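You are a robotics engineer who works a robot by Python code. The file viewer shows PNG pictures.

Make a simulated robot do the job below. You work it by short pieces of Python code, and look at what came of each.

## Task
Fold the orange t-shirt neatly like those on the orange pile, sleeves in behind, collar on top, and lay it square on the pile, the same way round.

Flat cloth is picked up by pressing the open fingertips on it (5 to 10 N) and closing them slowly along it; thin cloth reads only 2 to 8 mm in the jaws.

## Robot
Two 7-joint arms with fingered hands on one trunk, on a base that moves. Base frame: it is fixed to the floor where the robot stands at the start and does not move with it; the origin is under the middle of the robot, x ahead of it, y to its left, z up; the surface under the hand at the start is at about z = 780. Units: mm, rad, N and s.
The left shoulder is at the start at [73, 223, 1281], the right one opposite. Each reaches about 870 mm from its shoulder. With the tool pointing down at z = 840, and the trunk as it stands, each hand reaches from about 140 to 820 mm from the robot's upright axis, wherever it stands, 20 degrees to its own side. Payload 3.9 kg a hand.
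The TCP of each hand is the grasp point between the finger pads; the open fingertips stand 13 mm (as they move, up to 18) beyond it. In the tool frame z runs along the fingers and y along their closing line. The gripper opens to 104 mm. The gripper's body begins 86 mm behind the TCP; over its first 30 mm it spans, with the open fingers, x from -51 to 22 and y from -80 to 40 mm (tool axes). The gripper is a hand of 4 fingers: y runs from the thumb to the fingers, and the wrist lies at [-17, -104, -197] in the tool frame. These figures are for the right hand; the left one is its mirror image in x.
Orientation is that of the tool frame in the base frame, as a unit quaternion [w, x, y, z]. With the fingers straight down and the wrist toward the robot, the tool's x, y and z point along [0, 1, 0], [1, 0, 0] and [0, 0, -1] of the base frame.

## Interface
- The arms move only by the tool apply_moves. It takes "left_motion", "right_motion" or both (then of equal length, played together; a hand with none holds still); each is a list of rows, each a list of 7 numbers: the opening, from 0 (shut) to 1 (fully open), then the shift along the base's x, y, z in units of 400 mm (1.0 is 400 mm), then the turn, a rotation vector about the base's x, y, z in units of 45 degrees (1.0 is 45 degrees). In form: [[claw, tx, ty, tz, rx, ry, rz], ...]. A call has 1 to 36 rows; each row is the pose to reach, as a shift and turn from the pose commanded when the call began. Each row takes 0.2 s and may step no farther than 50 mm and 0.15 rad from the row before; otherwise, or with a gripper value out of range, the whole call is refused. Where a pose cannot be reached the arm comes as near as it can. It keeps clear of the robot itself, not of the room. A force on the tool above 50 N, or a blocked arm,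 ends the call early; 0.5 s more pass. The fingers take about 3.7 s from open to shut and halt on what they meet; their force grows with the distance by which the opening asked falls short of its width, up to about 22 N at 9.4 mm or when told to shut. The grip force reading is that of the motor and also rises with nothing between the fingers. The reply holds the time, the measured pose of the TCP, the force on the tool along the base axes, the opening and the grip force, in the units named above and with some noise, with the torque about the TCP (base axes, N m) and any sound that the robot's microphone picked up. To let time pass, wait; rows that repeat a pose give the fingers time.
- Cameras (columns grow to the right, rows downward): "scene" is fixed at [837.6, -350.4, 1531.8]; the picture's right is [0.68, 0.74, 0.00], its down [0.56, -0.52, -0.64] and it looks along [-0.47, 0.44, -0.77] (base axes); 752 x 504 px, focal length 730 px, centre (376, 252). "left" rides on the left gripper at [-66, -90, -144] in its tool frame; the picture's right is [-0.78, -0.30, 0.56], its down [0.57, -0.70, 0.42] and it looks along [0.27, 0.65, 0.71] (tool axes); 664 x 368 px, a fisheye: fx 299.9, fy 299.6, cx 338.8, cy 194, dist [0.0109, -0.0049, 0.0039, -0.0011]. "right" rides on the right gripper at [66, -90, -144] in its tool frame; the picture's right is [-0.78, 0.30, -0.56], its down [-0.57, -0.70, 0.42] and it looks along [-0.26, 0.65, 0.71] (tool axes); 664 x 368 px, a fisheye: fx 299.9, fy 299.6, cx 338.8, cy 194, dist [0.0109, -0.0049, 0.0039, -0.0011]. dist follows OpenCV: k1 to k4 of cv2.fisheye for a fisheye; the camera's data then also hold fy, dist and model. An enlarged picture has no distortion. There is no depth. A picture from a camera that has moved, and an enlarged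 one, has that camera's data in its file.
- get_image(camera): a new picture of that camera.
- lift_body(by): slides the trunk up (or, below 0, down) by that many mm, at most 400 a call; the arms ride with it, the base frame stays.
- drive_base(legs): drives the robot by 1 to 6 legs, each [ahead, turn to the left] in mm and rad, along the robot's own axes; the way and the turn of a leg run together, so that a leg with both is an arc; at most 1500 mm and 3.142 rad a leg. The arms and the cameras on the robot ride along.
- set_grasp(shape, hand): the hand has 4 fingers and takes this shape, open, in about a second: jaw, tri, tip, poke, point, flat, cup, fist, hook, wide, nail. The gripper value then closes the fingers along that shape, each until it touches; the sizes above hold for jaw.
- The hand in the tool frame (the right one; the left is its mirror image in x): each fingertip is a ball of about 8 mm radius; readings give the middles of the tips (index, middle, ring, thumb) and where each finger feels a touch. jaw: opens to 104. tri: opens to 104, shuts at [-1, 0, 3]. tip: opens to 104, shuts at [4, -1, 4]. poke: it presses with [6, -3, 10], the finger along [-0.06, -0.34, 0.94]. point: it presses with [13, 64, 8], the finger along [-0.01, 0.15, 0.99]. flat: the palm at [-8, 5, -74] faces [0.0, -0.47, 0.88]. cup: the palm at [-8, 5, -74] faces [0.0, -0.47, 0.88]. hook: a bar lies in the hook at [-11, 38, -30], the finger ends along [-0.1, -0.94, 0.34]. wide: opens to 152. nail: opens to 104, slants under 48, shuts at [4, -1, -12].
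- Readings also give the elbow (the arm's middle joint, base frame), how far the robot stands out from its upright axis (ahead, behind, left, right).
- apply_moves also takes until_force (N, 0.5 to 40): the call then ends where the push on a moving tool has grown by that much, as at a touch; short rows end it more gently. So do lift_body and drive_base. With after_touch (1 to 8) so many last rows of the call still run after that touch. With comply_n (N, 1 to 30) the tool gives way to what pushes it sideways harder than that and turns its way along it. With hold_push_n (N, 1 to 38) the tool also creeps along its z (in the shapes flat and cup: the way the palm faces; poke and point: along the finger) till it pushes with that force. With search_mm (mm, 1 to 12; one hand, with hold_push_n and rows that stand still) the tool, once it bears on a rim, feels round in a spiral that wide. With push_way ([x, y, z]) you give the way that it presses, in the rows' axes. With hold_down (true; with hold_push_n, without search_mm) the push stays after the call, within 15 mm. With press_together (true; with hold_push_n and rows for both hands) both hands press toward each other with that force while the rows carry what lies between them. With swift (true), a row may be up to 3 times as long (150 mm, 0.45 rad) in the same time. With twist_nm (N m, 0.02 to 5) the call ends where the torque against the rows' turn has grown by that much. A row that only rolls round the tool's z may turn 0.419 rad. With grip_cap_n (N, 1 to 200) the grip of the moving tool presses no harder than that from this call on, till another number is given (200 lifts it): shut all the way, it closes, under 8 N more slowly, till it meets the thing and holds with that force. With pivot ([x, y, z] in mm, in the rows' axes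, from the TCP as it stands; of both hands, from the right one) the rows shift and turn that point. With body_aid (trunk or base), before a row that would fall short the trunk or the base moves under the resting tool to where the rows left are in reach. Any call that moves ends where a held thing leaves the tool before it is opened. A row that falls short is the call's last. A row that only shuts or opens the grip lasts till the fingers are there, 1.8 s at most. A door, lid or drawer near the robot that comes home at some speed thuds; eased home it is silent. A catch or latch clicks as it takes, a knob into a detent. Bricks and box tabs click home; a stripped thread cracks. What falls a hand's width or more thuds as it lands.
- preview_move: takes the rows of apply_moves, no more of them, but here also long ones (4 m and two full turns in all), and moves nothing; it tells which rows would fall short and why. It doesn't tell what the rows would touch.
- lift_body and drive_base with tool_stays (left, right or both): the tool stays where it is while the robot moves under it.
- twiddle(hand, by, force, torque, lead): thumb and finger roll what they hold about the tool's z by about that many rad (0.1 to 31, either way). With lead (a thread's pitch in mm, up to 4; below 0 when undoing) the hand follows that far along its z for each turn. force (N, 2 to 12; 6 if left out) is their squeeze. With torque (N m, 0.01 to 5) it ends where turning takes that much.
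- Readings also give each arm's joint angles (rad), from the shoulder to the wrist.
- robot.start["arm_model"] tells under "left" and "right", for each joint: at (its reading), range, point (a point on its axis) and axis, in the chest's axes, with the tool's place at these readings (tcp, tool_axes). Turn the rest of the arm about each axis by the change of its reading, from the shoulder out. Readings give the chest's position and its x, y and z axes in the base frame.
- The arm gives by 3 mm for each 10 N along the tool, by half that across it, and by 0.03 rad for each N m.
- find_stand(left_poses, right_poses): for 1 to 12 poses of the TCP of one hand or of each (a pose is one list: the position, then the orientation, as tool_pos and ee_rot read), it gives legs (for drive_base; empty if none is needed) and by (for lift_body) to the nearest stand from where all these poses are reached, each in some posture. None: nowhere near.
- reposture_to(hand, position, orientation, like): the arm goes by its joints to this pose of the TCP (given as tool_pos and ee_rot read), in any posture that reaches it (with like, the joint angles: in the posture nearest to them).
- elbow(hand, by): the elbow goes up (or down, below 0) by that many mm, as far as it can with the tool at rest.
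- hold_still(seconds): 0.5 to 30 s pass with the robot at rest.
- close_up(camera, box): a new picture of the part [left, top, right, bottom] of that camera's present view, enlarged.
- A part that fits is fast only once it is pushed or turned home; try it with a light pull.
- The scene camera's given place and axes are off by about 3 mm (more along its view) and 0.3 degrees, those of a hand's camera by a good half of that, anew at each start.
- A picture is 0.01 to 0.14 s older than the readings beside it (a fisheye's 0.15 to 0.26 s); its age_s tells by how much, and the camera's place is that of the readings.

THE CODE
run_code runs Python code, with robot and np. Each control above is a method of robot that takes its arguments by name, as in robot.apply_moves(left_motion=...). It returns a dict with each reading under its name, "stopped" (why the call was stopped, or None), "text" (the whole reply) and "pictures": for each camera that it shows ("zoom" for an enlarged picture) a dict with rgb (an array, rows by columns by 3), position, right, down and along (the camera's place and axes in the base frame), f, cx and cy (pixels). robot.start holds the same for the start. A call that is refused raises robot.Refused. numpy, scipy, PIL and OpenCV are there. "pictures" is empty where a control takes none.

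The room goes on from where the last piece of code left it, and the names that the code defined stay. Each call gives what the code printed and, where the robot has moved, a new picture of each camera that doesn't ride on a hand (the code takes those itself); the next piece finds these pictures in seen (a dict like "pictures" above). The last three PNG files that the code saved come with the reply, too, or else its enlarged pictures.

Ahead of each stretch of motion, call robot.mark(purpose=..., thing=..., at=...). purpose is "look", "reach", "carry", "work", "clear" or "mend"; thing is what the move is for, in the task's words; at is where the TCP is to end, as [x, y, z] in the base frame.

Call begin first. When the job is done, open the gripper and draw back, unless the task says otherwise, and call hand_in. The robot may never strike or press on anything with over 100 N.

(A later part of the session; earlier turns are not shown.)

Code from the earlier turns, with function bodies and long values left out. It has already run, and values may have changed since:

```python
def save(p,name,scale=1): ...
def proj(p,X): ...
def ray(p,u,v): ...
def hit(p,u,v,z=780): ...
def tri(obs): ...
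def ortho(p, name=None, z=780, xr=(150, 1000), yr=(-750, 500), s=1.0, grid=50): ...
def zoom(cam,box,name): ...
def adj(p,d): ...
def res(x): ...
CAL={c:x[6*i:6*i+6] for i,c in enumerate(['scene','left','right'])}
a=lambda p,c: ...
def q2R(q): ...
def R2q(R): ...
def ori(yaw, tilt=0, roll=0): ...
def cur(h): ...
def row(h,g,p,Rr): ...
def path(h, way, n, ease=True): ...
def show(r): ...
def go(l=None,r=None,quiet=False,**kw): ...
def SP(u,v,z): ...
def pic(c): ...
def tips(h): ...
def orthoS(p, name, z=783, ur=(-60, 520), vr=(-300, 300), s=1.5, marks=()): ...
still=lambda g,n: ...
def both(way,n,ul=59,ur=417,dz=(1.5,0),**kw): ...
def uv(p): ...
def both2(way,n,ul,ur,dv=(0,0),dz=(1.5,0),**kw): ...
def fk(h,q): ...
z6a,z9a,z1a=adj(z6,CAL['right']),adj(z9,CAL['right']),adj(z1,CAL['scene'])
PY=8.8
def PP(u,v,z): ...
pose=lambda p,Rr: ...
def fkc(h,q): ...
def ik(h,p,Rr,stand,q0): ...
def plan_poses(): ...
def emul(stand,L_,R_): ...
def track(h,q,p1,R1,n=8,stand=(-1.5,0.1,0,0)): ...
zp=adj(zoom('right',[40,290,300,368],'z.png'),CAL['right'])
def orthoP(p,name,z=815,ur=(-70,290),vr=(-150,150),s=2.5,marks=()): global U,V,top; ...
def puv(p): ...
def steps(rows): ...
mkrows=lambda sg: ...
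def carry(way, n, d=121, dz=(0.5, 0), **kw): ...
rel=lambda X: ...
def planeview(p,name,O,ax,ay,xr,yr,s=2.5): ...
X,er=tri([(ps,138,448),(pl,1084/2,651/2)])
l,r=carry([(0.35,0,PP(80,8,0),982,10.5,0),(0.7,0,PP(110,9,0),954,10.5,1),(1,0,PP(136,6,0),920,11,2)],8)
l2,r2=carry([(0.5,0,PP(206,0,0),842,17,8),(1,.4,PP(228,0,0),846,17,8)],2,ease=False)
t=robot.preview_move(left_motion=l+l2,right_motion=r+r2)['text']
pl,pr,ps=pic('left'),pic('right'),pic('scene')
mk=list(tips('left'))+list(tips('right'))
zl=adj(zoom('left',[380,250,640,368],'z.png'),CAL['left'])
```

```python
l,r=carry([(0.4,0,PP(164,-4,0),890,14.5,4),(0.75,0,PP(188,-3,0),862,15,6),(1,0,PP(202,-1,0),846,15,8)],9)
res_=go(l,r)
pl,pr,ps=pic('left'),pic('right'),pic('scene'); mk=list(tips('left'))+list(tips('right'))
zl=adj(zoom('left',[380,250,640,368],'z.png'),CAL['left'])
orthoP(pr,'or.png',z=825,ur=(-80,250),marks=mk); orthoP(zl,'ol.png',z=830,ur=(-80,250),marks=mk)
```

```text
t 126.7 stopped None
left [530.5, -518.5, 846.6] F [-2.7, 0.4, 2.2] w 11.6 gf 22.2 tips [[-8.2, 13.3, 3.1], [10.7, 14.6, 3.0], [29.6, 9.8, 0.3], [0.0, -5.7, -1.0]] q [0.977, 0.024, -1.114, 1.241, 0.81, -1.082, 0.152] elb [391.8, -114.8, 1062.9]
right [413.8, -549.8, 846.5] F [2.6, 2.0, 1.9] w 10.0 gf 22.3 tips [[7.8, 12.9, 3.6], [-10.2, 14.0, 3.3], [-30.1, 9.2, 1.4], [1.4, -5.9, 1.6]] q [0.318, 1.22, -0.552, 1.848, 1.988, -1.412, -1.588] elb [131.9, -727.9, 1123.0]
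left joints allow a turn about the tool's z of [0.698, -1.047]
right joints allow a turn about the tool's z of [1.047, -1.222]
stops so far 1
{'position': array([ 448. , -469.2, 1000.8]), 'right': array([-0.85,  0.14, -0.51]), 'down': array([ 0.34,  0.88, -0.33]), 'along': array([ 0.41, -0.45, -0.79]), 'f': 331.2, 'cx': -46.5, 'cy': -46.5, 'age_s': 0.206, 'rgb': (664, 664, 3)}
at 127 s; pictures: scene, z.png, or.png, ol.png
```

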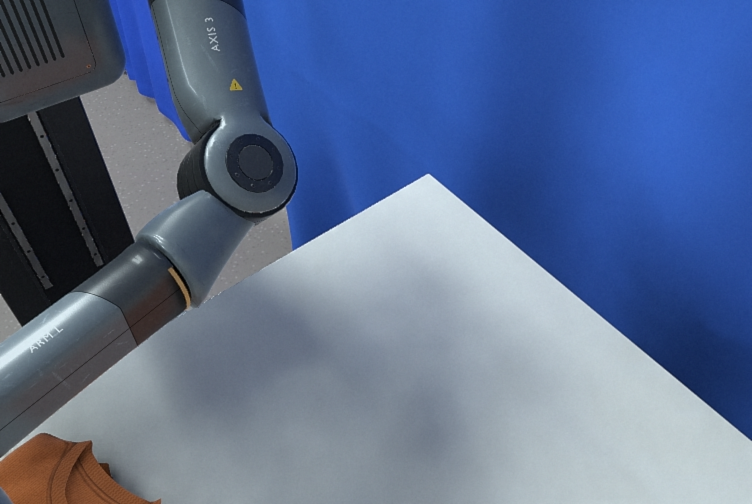

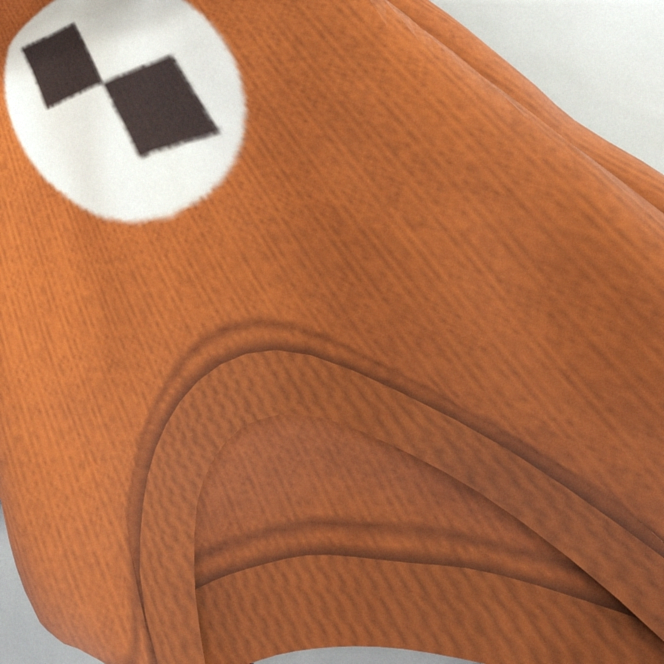

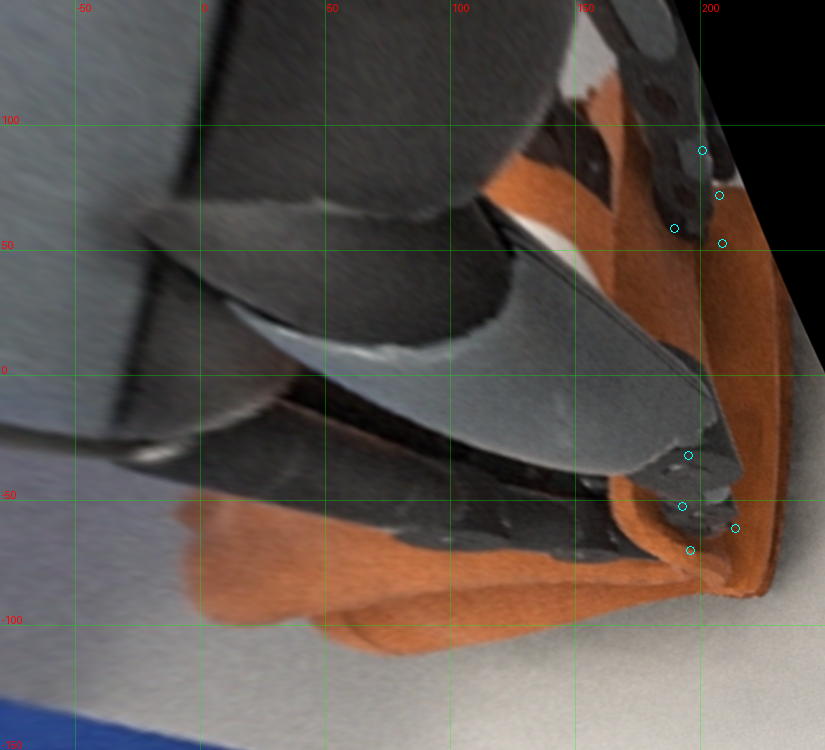

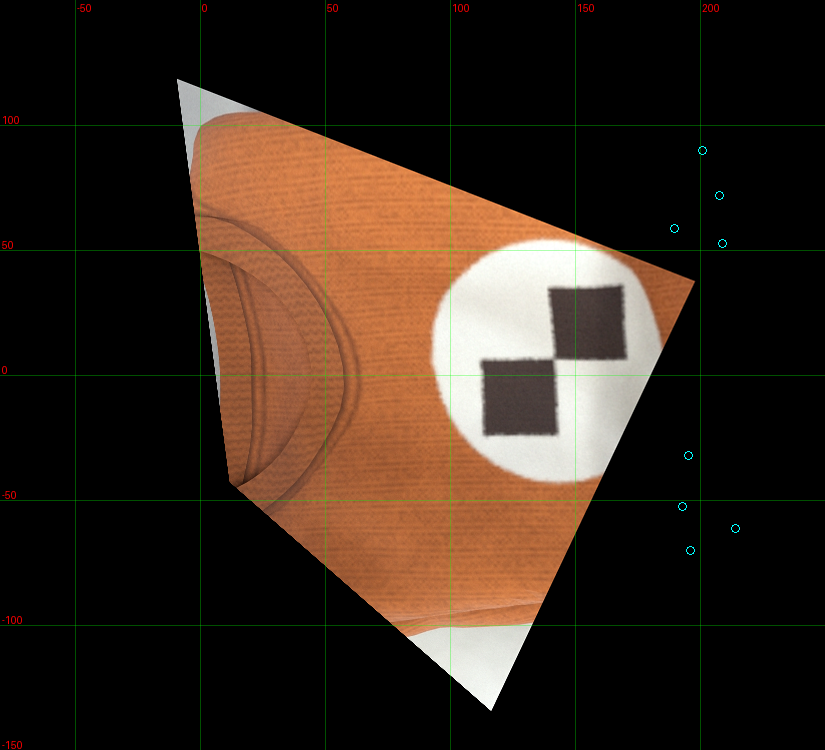

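```python
save(pl,'l.png',2)
zr=adj(zoom('right',[220,110,370,300],'z.png'),CAL['right'])
zs=adj(zoom('scene',[0,404,180,504],'z2.png'),CAL['scene'])
```

```text
{'position': array([ 380.4, -672.8,  976.2]), 'right': array([0.69, 0.42, 0.59]), 'down': array([ 0.73, -0.45, -0.52]), 'along': array([ 0.05,  0.78, -0.62]), 'f': 957.0, 'cx': 488.6, 'cy': 290.6, 'age_s': 0.187, 'rgb': (664, 664, 3)}
{'position': array([ 837.6, -350.4, 1531.8]), 'right': array([0.68, 0.74, 0.  ]), 'down': array([ 0.56, -0.52, -0.64]), 'along': array([-0.47,  0.44, -0.77]), 'f': 3051.4, 'cx': 1570.8, 'cy': -548.8, 'age_s': 0.109, 'rgb': (504, 752, 3)}
at 127 s; pictures: l.png, z.png, z2.png
```

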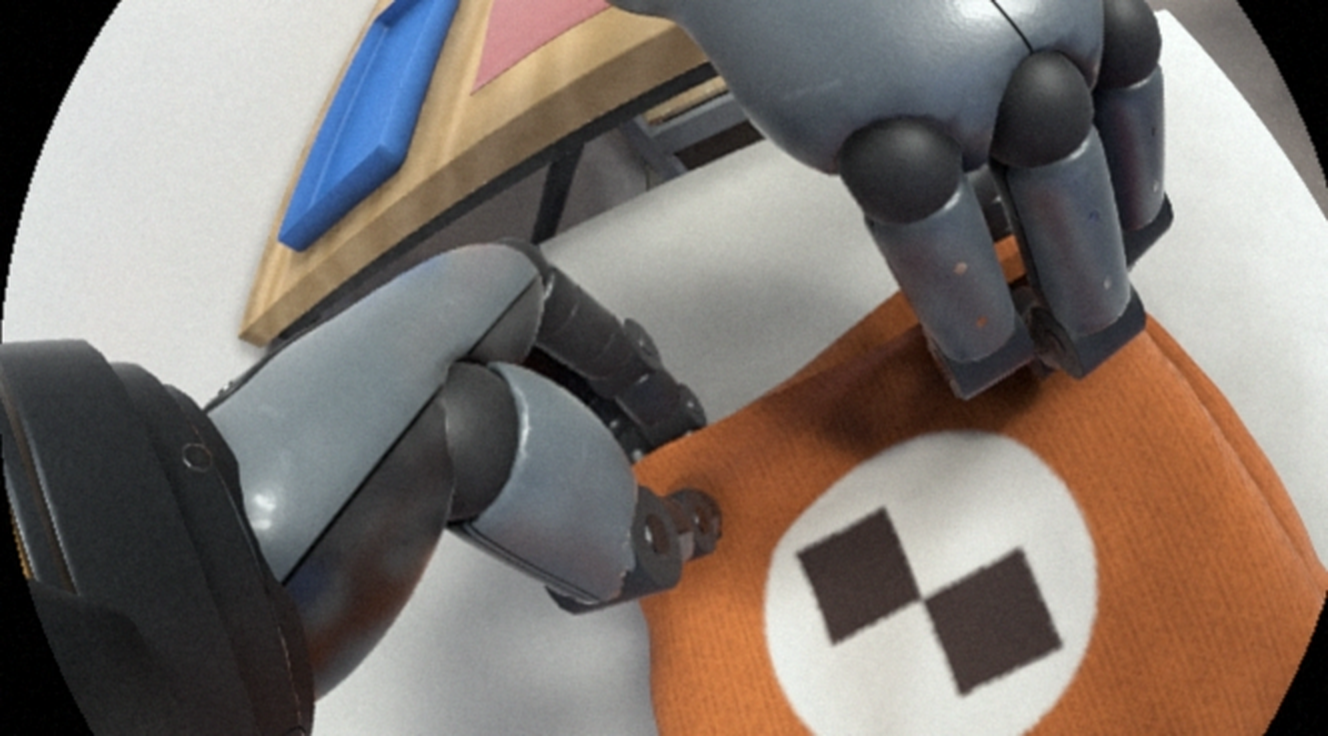

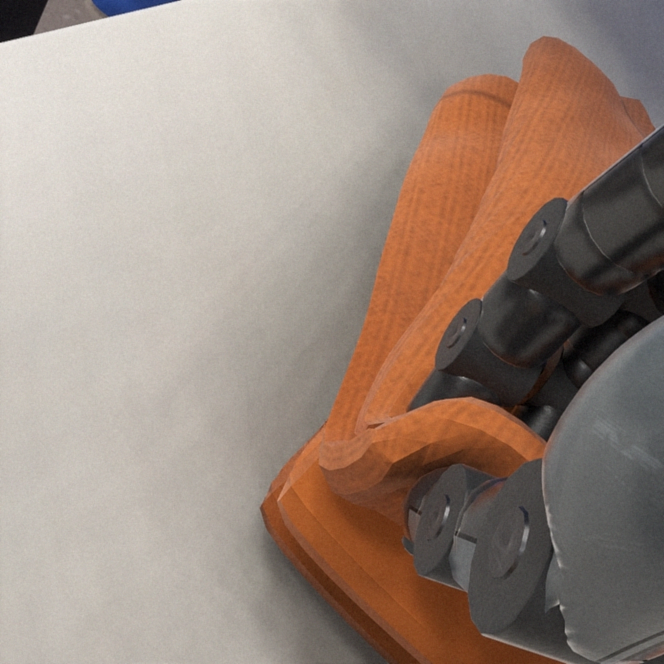

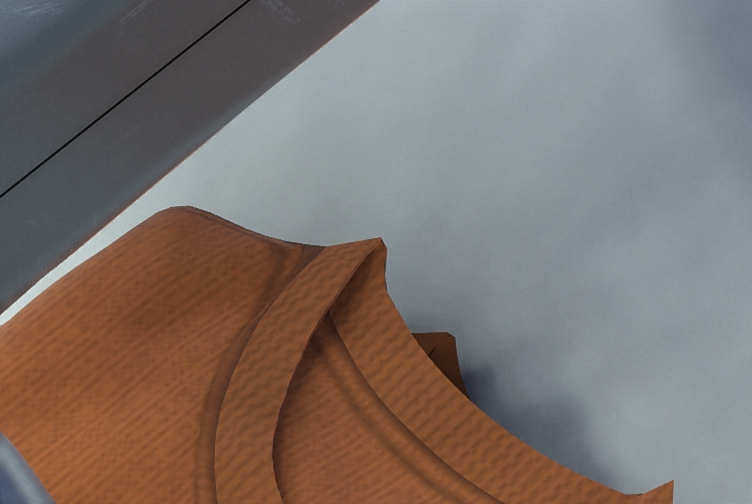

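```python
print('low tip before',puv(hit(z1a,541,300,792)),'now',puv(hit(zs,452,334,792)))
print('pile near fold corner now',[puv(hit(zr,280,497,z)) for z in (800,806,812)],'low',[puv(hit(zr,262,508,z)) for z in (785,792)])
print('before',[puv(hit(zp,616,556,z)) for z in (800,806,812)])
for nm,o in [('near collar tip',[(zs,383,239),(zr,638,99)]),('near shoulder',[(zs,178,207),(zr,541,38)])]:
    X,er=tri(o); print(nm,puv(X),er)
print('far collar tip',[puv(hit(zs,673,480,z)) for z in (820,830,840)])
print('hem near corner',[puv(hit(zr,445,95,z)) for z in (810,820,830)],[puv(hit(zr,405,180,z)) for z in (810,820,830)])
print('logo',[puv(hit(pl,922/2,600/2,z)) for z in (830,840,850)])
orthoP(pr,'or.png',z=808,ur=(-80,280),marks=mk)
print(robot.hold_still(seconds=0.5)['text'][:10]) if False else None
```

```text
low tip before [ -7.25 -40.86 792.  ] now [ -7.44 -40.63 792.  ]
pile near fold corner now [array([204.06, -81.57, 800.  ]), array([208.11, -82.62, 806.  ]), array([212.16, -83.67, 812.  ])] low [array([199.14, -81.04, 785.  ]), array([203.68, -82.18, 792.  ])]
before [array([218.87, -93.74, 800.  ]), array([216.17, -89.86, 806.  ]), array([213.48, -85.98, 812.  ])]
near collar tip [ -9.07 -55.39 825.44] [0.5281362031144934, 0.5281362031143798]
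near shoulder [ 18.17 -98.87 829.93] [0.0852127576511988, 0.08521275765125563]
far collar tip [array([-13.87,  46.24, 820.  ]), array([-12.62,  51.04, 830.  ]), array([-11.38,  55.84, 840.  ])]
hem near corner [array([  54.86, -110.63,  810.  ]), array([  70.99, -110.74,  820.  ]), array([  87.11, -110.84,  830.  ])] [array([ 103.15, -103.59,  810.  ]), array([ 116.37, -104.12,  820.  ]), array([ 129.6 , -104.64,  830.  ])]
logo [array([141.36,   6.51, 830.  ]), array([140.84,   5.2 , 840.  ]), array([140.33,   3.89, 850.  ])]
at 127 s; pictures: or.png
```

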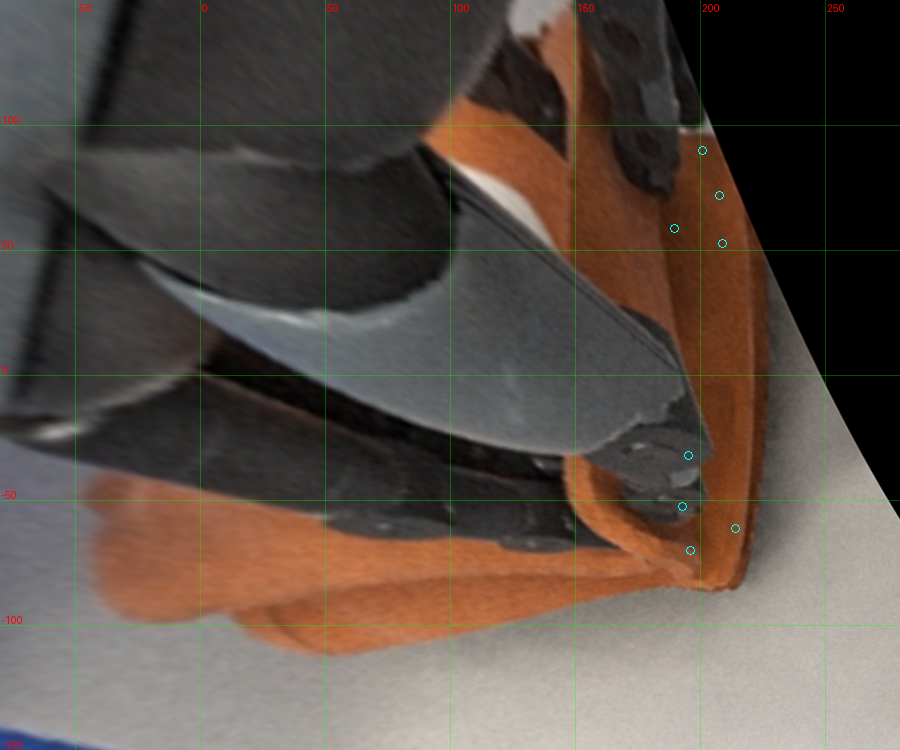

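```python
l,r=carry([(0.25,0,PP(205,0,0),846,13,10),(0.6,0.22,PP(212,0,0),846,13,10),(1,.42,PP(230,0,0),849,13,10)],11,d=120,ease=False)
t=robot.preview_move(left_motion=l,right_motion=r)['text']; print(t.split('\n')[0])
if 'every row' in t:
    robot.mark(purpose='clear',thing='orange t-shirt, let go on the pile',at=PP(234,-60,849).tolist())
    res_=go(l,r)
    pl,pr,ps=pic('left'),pic('right'),pic('scene'); save(pl,'l.png',2); save(pr,'r.png',2)
    zs=adj(zoom('scene',[0,404,180,504],'z2.png'),CAL['scene'])
```

```text
every row is in reach
t 129.5 stopped None
left [536.5, -549.0, 848.7] F [0.4, 0.4, 0.2] w 44.2 gf 0.1 tips [[-8.9, 28.6, 3.7], [11.2, 30.0, 3.9], [32.0, 29.1, 0.1], [-0.3, -32.3, 2.9]] q [1.204, -0.054, -1.276, 1.018, 1.073, -0.972, 0.131] elb [402.9, -156.0, 1113.9]
right [418.7, -576.3, 848.8] F [0.1, 0.3, 0.4] w 43.6 gf 0.1 tips [[10.0, 29.9, 4.4], [-10.8, 30.5, 3.3], [-32.4, 29.7, 0.6], [-0.2, -31.0, 2.9]] q [0.309, 1.225, -0.517, 1.754, 2.046, -1.452, -1.648] elb [131.1, -728.0, 1124.9]
left joints allow a turn about the tool's z of [0.349, -0.873]
right joints allow a turn about the tool's z of [1.222, -1.222]
stops so far 1
{'position': array([ 837.6, -350.4, 1531.8]), 'right': array([0.68, 0.74, 0.  ]), 'down': array([ 0.56, -0.52, -0.64]), 'along': array([-0.47,  0.44, -0.77]), 'f': 3051.4, 'cx': 1570.8, 'cy': -548.8, 'age_s': 0.126, 'rgb': (504, 752, 3)}
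at 130 s; pictures: scene, l.png, r.png, z2.png
```

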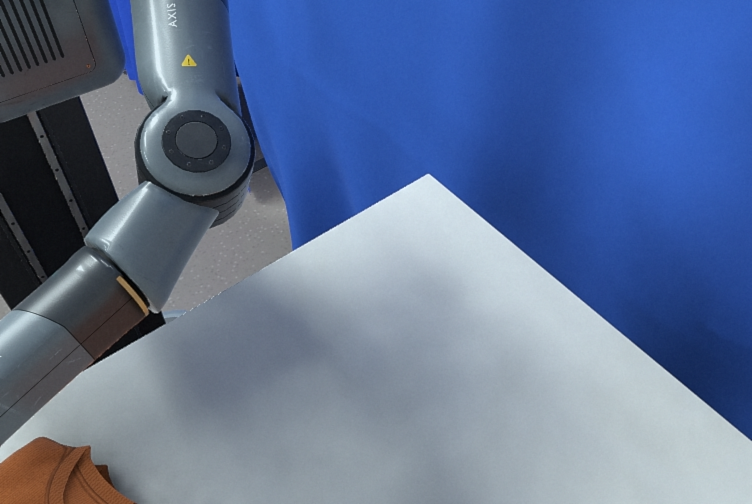

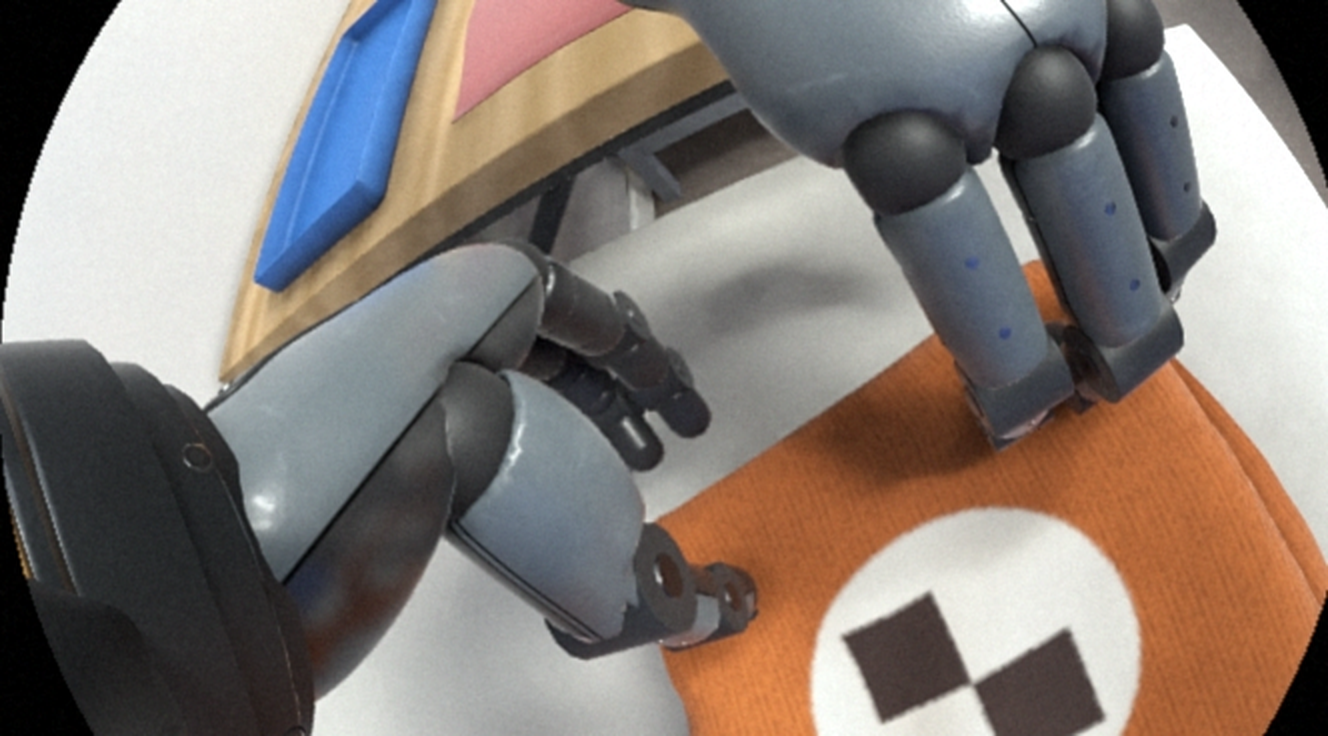

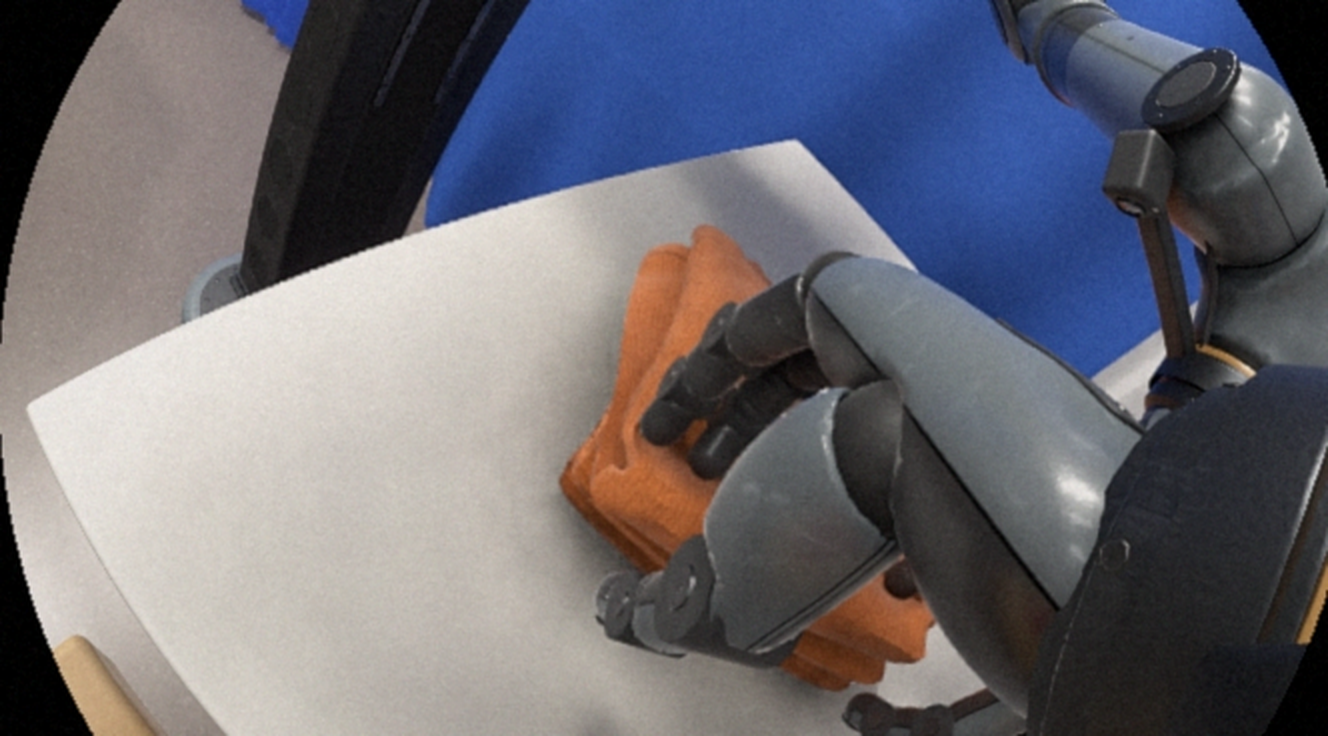

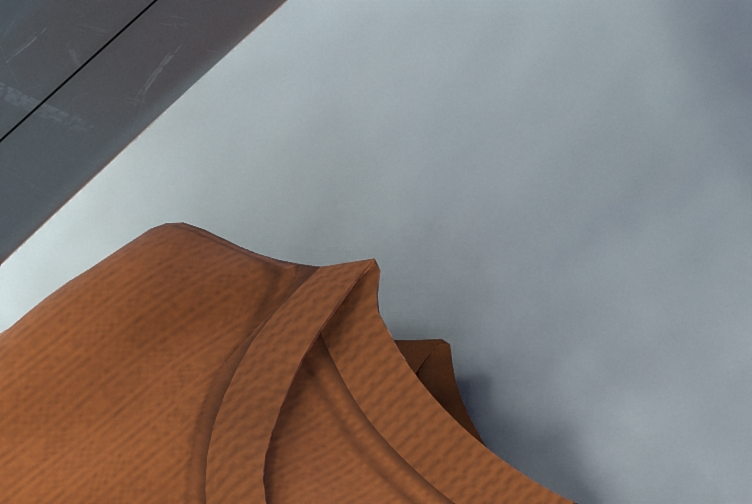

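```python
pL,RL=cur('left'); pR,RR=cur('right')
l=path('left',[(0.25,.45,pL+[0,2,36],ori(-76,-8)),(1,.7,PP(90,135,965),ori(-72,0))],12)
r=path('right',[(0.25,.45,pR+[0,-3,36],ori(103,8)),(1,.7,PP(270,-30,955),ori(85,0))],12)
print(steps(l),steps(r)); t=robot.preview_move(left_motion=l,right_motion=r)['text']; print(t.split('\n')[0])
if 'every row' in t:
    robot.mark(purpose='clear',thing='orange t-shirt, hands up off the pile',at=PP(270,-30,955).tolist())
    res_=go(l,r)
    pl,pr,ps=pic('left'),pic('right'),pic('scene'); save(pl,'l.png',2); save(pr,'r.png',2)
    orthoP(pl,'ol.png',z=835,ur=(-80,280))
```

```text
(np.float64(26.7), np.float64(0.021)) (np.float64(12.0), np.float64(0.052))
every row is in reach
t 132.4 stopped None
left [589.7, -402.7, 964.9] F [0.5, 0.2, -0.4] w 71.6 gf 0.0 tips [[-11.4, 43.8, 4.1], [10.6, 44.5, 4.2], [33.1, 44.1, -0.1], [0.1, -44.9, 3.0]] q [1.079, 0.59, -1.08, 1.754, 1.101, -1.031, 0.215] elb [442.0, 28.2, 1131.0]
right [453.7, -605.9, 955.0] F [0.3, 0.0, 0.1] w 71.8 gf 0.0 tips [[10.3, 43.6, 4.1], [-12.0, 43.8, 4.1], [-33.1, 43.6, 1.3], [-0.4, -45.0, 3.5]] q [0.344, 1.473, -0.382, 1.923, 2.093, -1.307, -1.25] elb [114.0, -746.1, 1198.0]
left joints allow a turn about the tool's z of [1.571, -2.793]
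right joints allow a turn about the tool's z of [0.873, -2.269]
stops so far 1
at 132 s; pictures: scene, l.png, r.png, ol.png
```

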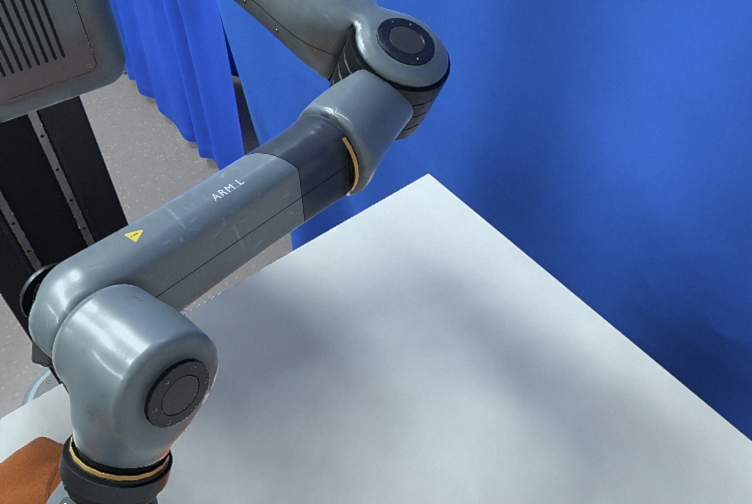

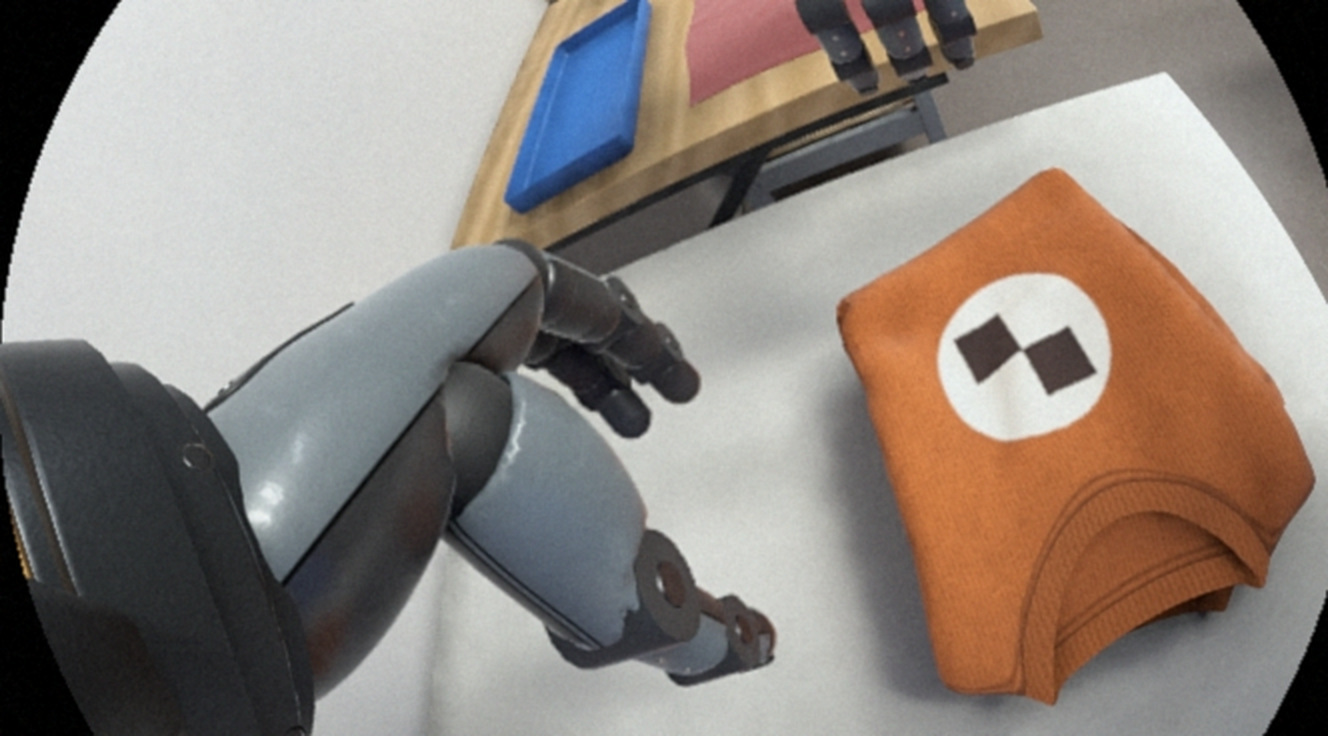

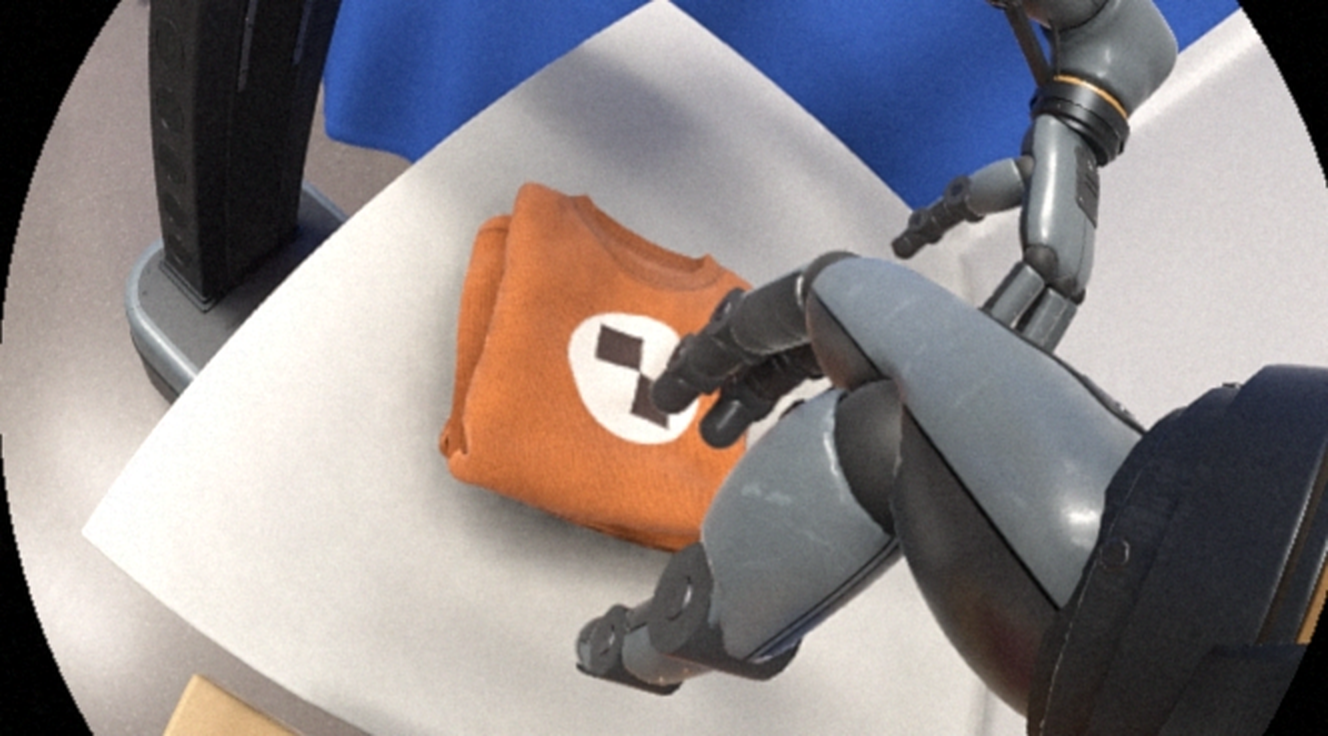

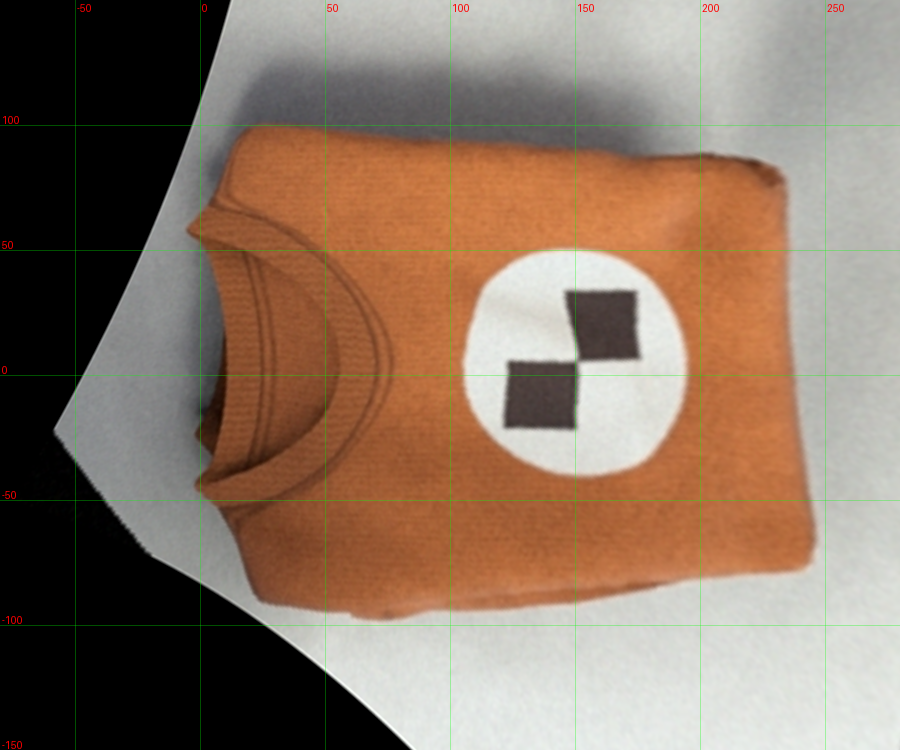

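```python
for nm,o in [('logo',[(pl,1021/2,350/2),(pr,639/2,372/2)]),('near collar tip',[(pl,1264/2,587/2),(pr,586/2,196/2)]),('far collar tip',[(pl,1053/2,703/2),(pr,708/2,255/2)]),('near shoulder',[(pl,1313/2,480/2),(pr,524/2,185/2)]),('fold near',[(pl,1054/2,169/2),(pr,455/2,472/2)]),('hem near',[(pl,1276/2,388/2),(pr,484/2,225/2)])]:
    X,er=tri(o); print(nm,puv(X),np.array(er))
zl=adj(zoom('left',[410,70,664,360],'z.png'),CAL['left'])
zr=adj(zoom('right',[205,80,385,290],'z2.png'),CAL['right'])
orthoP(zr,'or.png',z=822,ur=(-80,280))
```

```text
logo [142.67   6.4  848.15] [2.22 2.22]
near collar tip [ -4.2  -50.25 823.51] [1.19 1.19]
far collar tip [ -6.39  55.83 830.  ] [2.15 2.15]
near shoulder [ 23.49 -94.77 828.18] [1.72 1.72]
fold near [235.94 -73.8  841.08] [2.6 2.6]
hem near [  70.19 -106.25  823.18] [2.4 2.4]
{'position': array([ 500.1, -336.9, 1108.3]), 'right': array([-0.83,  0.04, -0.55]), 'down': array([ 0.32,  0.84, -0.43]), 'along': array([ 0.45, -0.54, -0.72]), 'f': 154.8, 'cx': 331.8, 'cy': 331.8, 'age_s': 0.207, 'rgb': (664, 664, 3)}
{'position': array([ 380.5, -690.9, 1098.3]), 'right': array([0.8 , 0.23, 0.56]), 'down': array([ 0.51, -0.74, -0.43]), 'along': array([ 0.32,  0.63, -0.71]), 'f': 845.9, 'cx': 475.6, 'cy': 363.0, 'age_s': 0.188, 'rgb': (664, 664, 3)}
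at 132 s; pictures: z.png, z2.png, or.png
```

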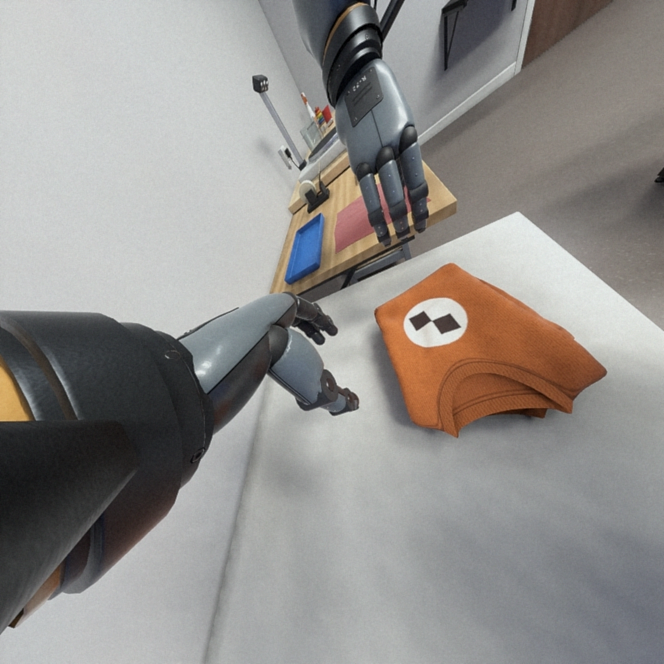

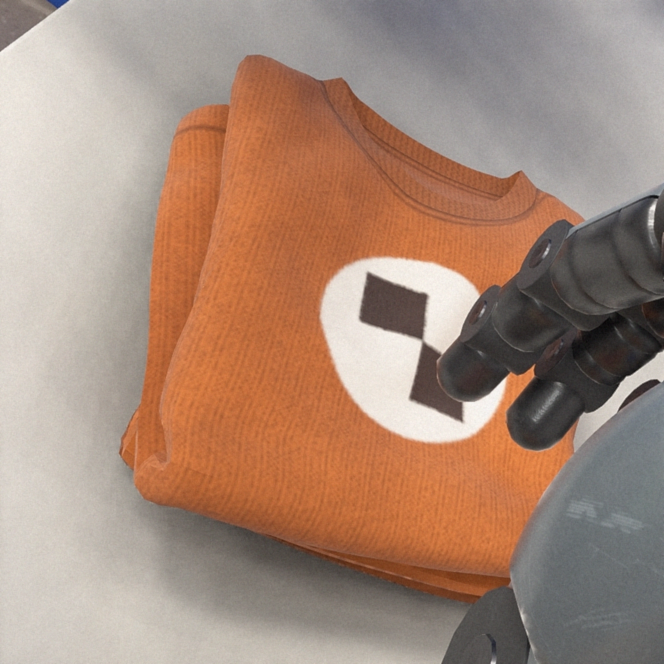

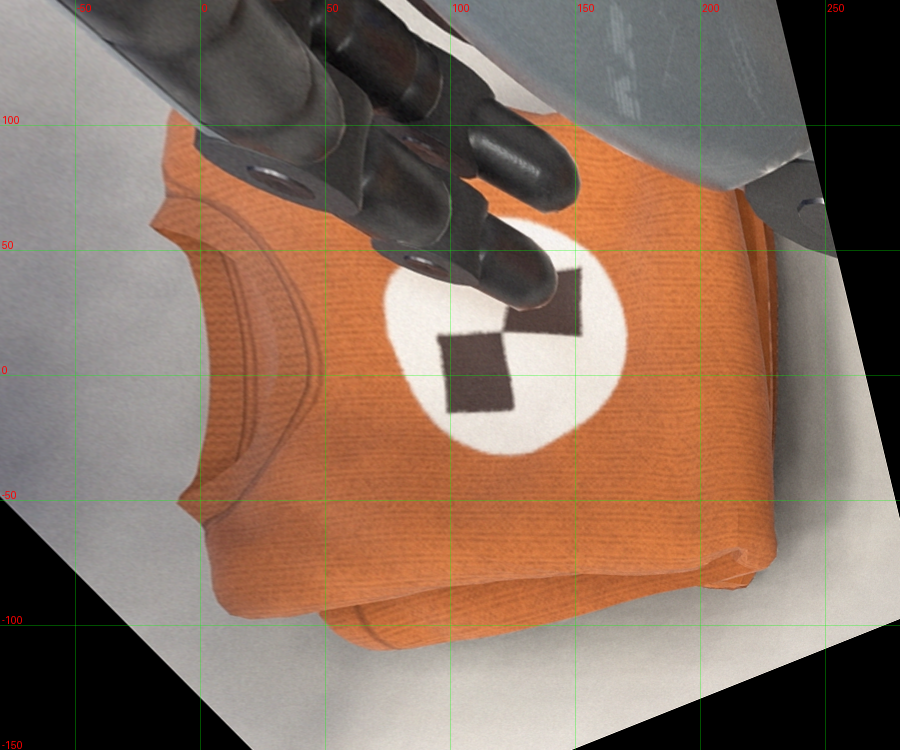

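```python
Ry=ori(PY+90,0)
r=path('right',[(0.45,.4,PP(185,-135,925),ori(93,0)),(0.8,.3,PP(116,-160,858),Ry),(1,.3,PP(110,-158,818.5),Ry)],13)
r2=[row('right',.3,PP(104,-126,818.5),Ry),row('right',.3,PP(104,-160,825),Ry),row('right',.7,PP(150,-170,930),Ry)]
print(steps(r)); t=robot.preview_move(right_motion=r+r2)['text']; print(t.split('\n')[0])
if 'every row' in t:
    robot.mark(purpose='reach',thing='orange t-shirt, near edge that overhangs the pile',at=PP(110,-158,818.5).tolist())
    res_=go(None,r)
    print([puv(m) for m in tips('right')])
    pl,pr=pic('left'),pic('right'); save(pl,'l.png',2); save(pr,'r.png',2)
    orthoP(pr,'or.png',z=820,ur=(-60,240),vr=(-200,60),marks=tips('right'))
```

```text
(np.float64(31.0), np.float64(0.035))
every row is in reach
t 135.4 stopped None
left [589.0, -402.6, 965.1] F [-0.1, 0.0, 0.0] w 71.6 gf 0.1 tips [[-11.4, 43.8, 4.1], [10.6, 44.5, 4.2], [33.1, 44.1, -0.1], [0.1, -44.9, 3.0]] q [1.08, 0.59, -1.079, 1.756, 1.103, -1.033, 0.216] elb [442.0, 28.2, 1131.0]
right [303.0, -467.4, 818.1] F [0.0, 0.2, 0.4] w 31.6 gf 0.0 tips [[9.6, 23.3, 4.2], [-10.4, 25.6, 3.9], [-32.1, 24.1, 0.7], [-0.4, -24.2, 2.9]] q [0.007, 1.436, -0.627, 2.4, 1.635, -0.948, -1.213] elb [65.9, -741.0, 1164.0]
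right joints allow a turn about the tool's z of [0.524, -2.967]
stops so far 1
[array([  86.62, -167.33,  813.97]), array([  84.35, -147.33,  814.32]), array([  85.9 , -125.64,  817.57]), array([ 134.14, -157.4 ,  815.11])]
at 135 s; pictures: scene, l.png, r.png, or.png
```

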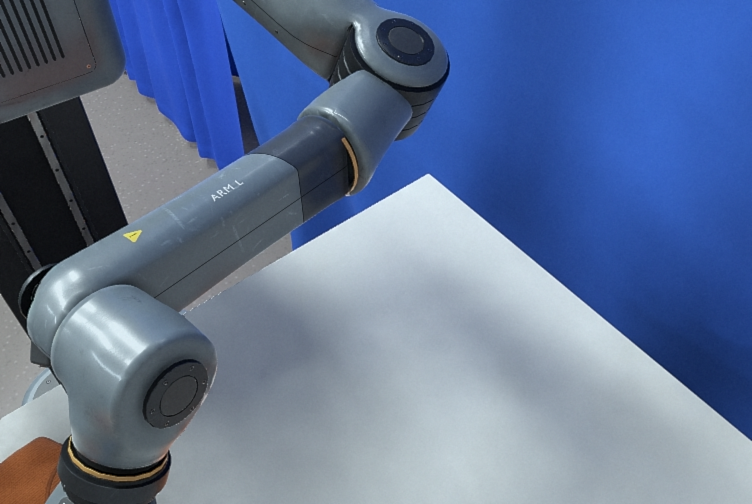

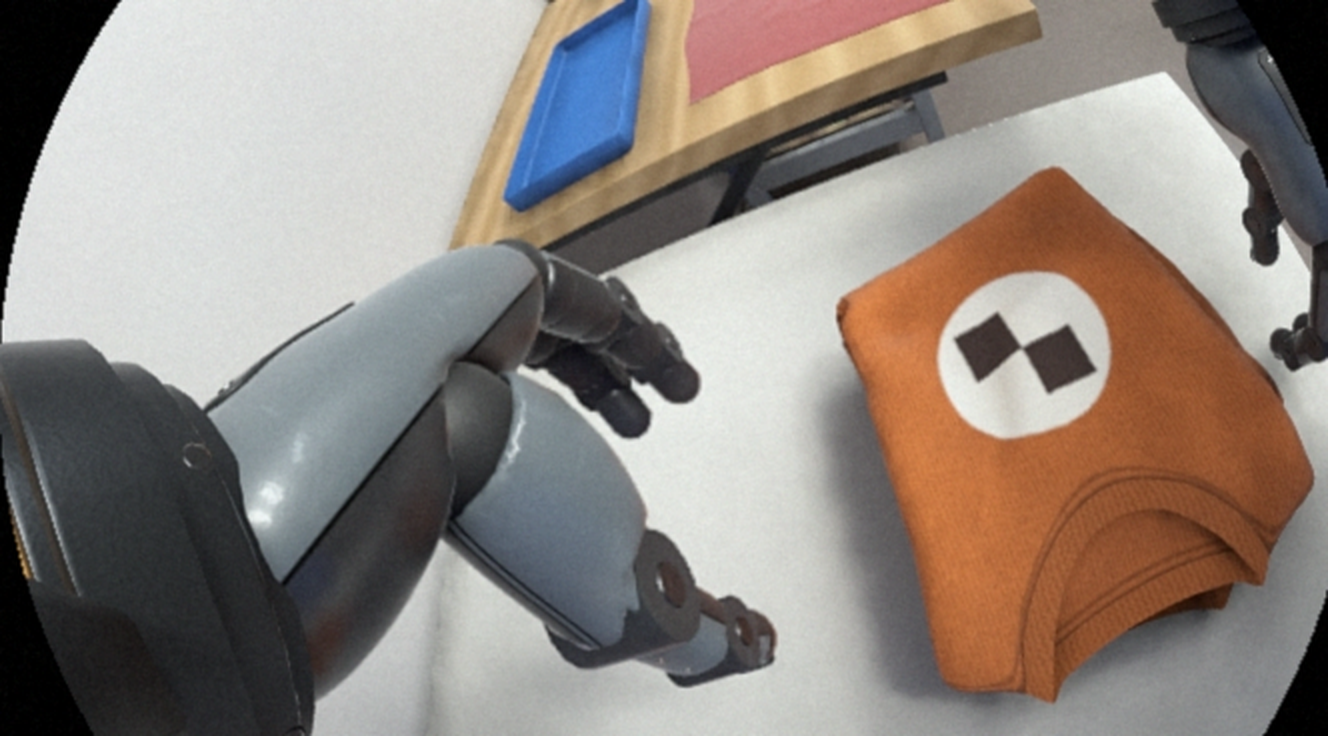

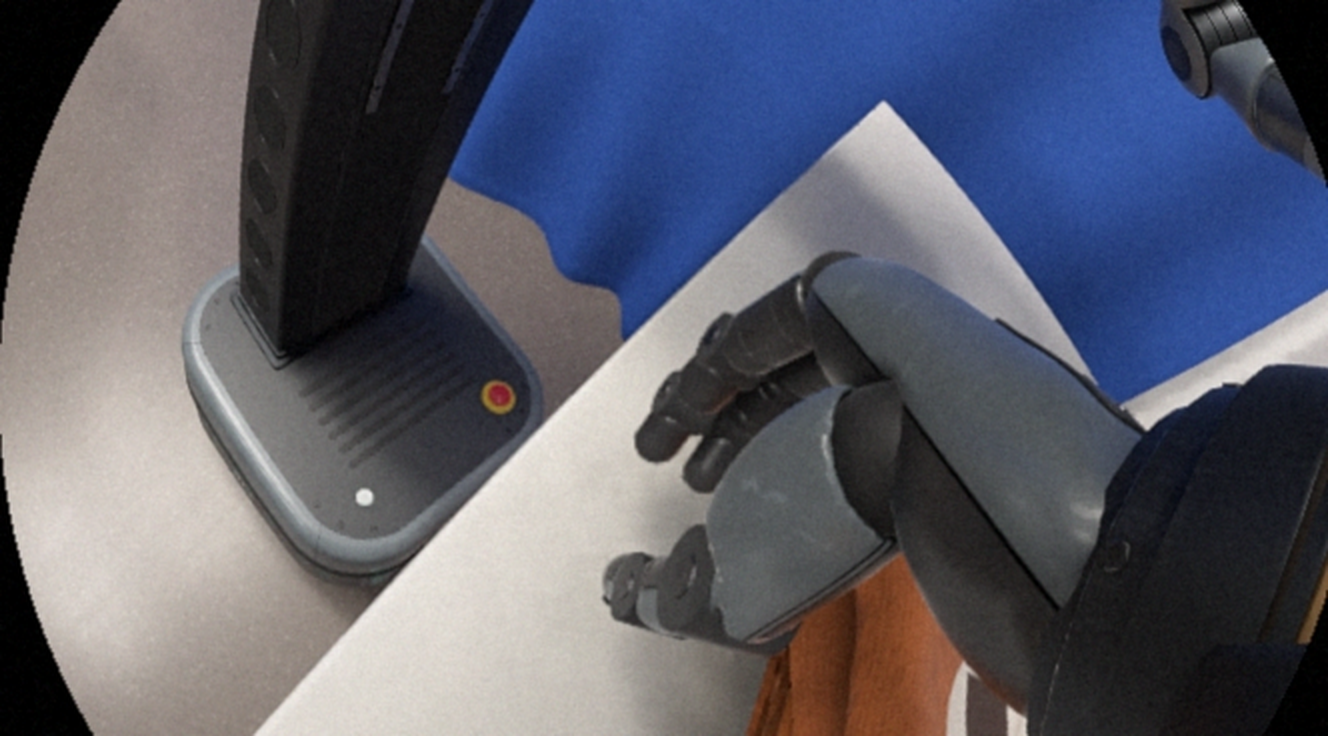

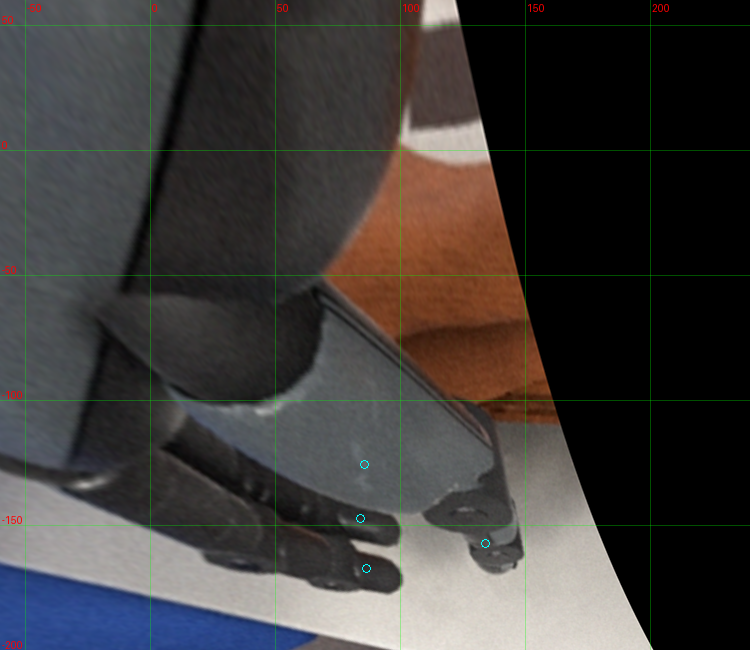

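```python
robot.mark(purpose='work',thing='orange t-shirt, square its near edge with the pile',at=PP(105,-127,818.5).tolist())
r=path('right',[(1,.3,PP(105,-127,818.5),Ry)],6,ease=False)
res_=go(None,r,until_force=5)
print([puv(m) for m in tips('right')])
pl,pr=pic('left'),pic('right'); save(pl,'l.png',2)
orthoP(pl,'ol.png',z=830,ur=(-80,280))
zoom('right',[340,250,500,368],'z.png');
```

```text
t 137.0 stopped None
left [589.0, -402.6, 965.0] F [0.2, 0.1, -0.1] w 71.6 gf 0.2 tips [[-11.4, 43.8, 4.1], [10.6, 44.5, 4.2], [33.1, 44.1, -0.1], [0.1, -44.9, 3.0]] q [1.08, 0.59, -1.08, 1.756, 1.103, -1.033, 0.216] elb [442.0, 28.2, 1131.0]
right [332.6, -457.8, 818.8] F [-0.8, 0.2, 0.7] w 31.6 gf 0.1 tips [[9.6, 23.3, 4.2], [-10.4, 25.6, 3.9], [-32.8, 24.2, -0.1], [-0.4, -24.2, 2.9]] q [0.11, 1.332, -0.668, 2.337, 1.599, -1.026, -1.159] elb [84.7, -735.1, 1136.9]
right joints allow a turn about the tool's z of [2.967, -3.316]
stops so far 1
[array([  81.72, -136.67,  814.51]), array([  79.4 , -116.67,  814.79]), array([ 80.78, -94.27, 818.79]), array([ 129.21, -126.64,  816.  ])]
{'position': array([ 281. , -556.7,  962.4]), 'right': array([0.72, 0.41, 0.56]), 'down': array([ 0.67, -0.61, -0.42]), 'along': array([ 0.16,  0.68, -0.72]), 'f': 980.4, 'cx': -4.1, 'cy': -121.5, 'age_s': 0.182, 'rgb': (664, 664, 3)}
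at 137 s; pictures: scene, l.png, ol.png, z.png
```

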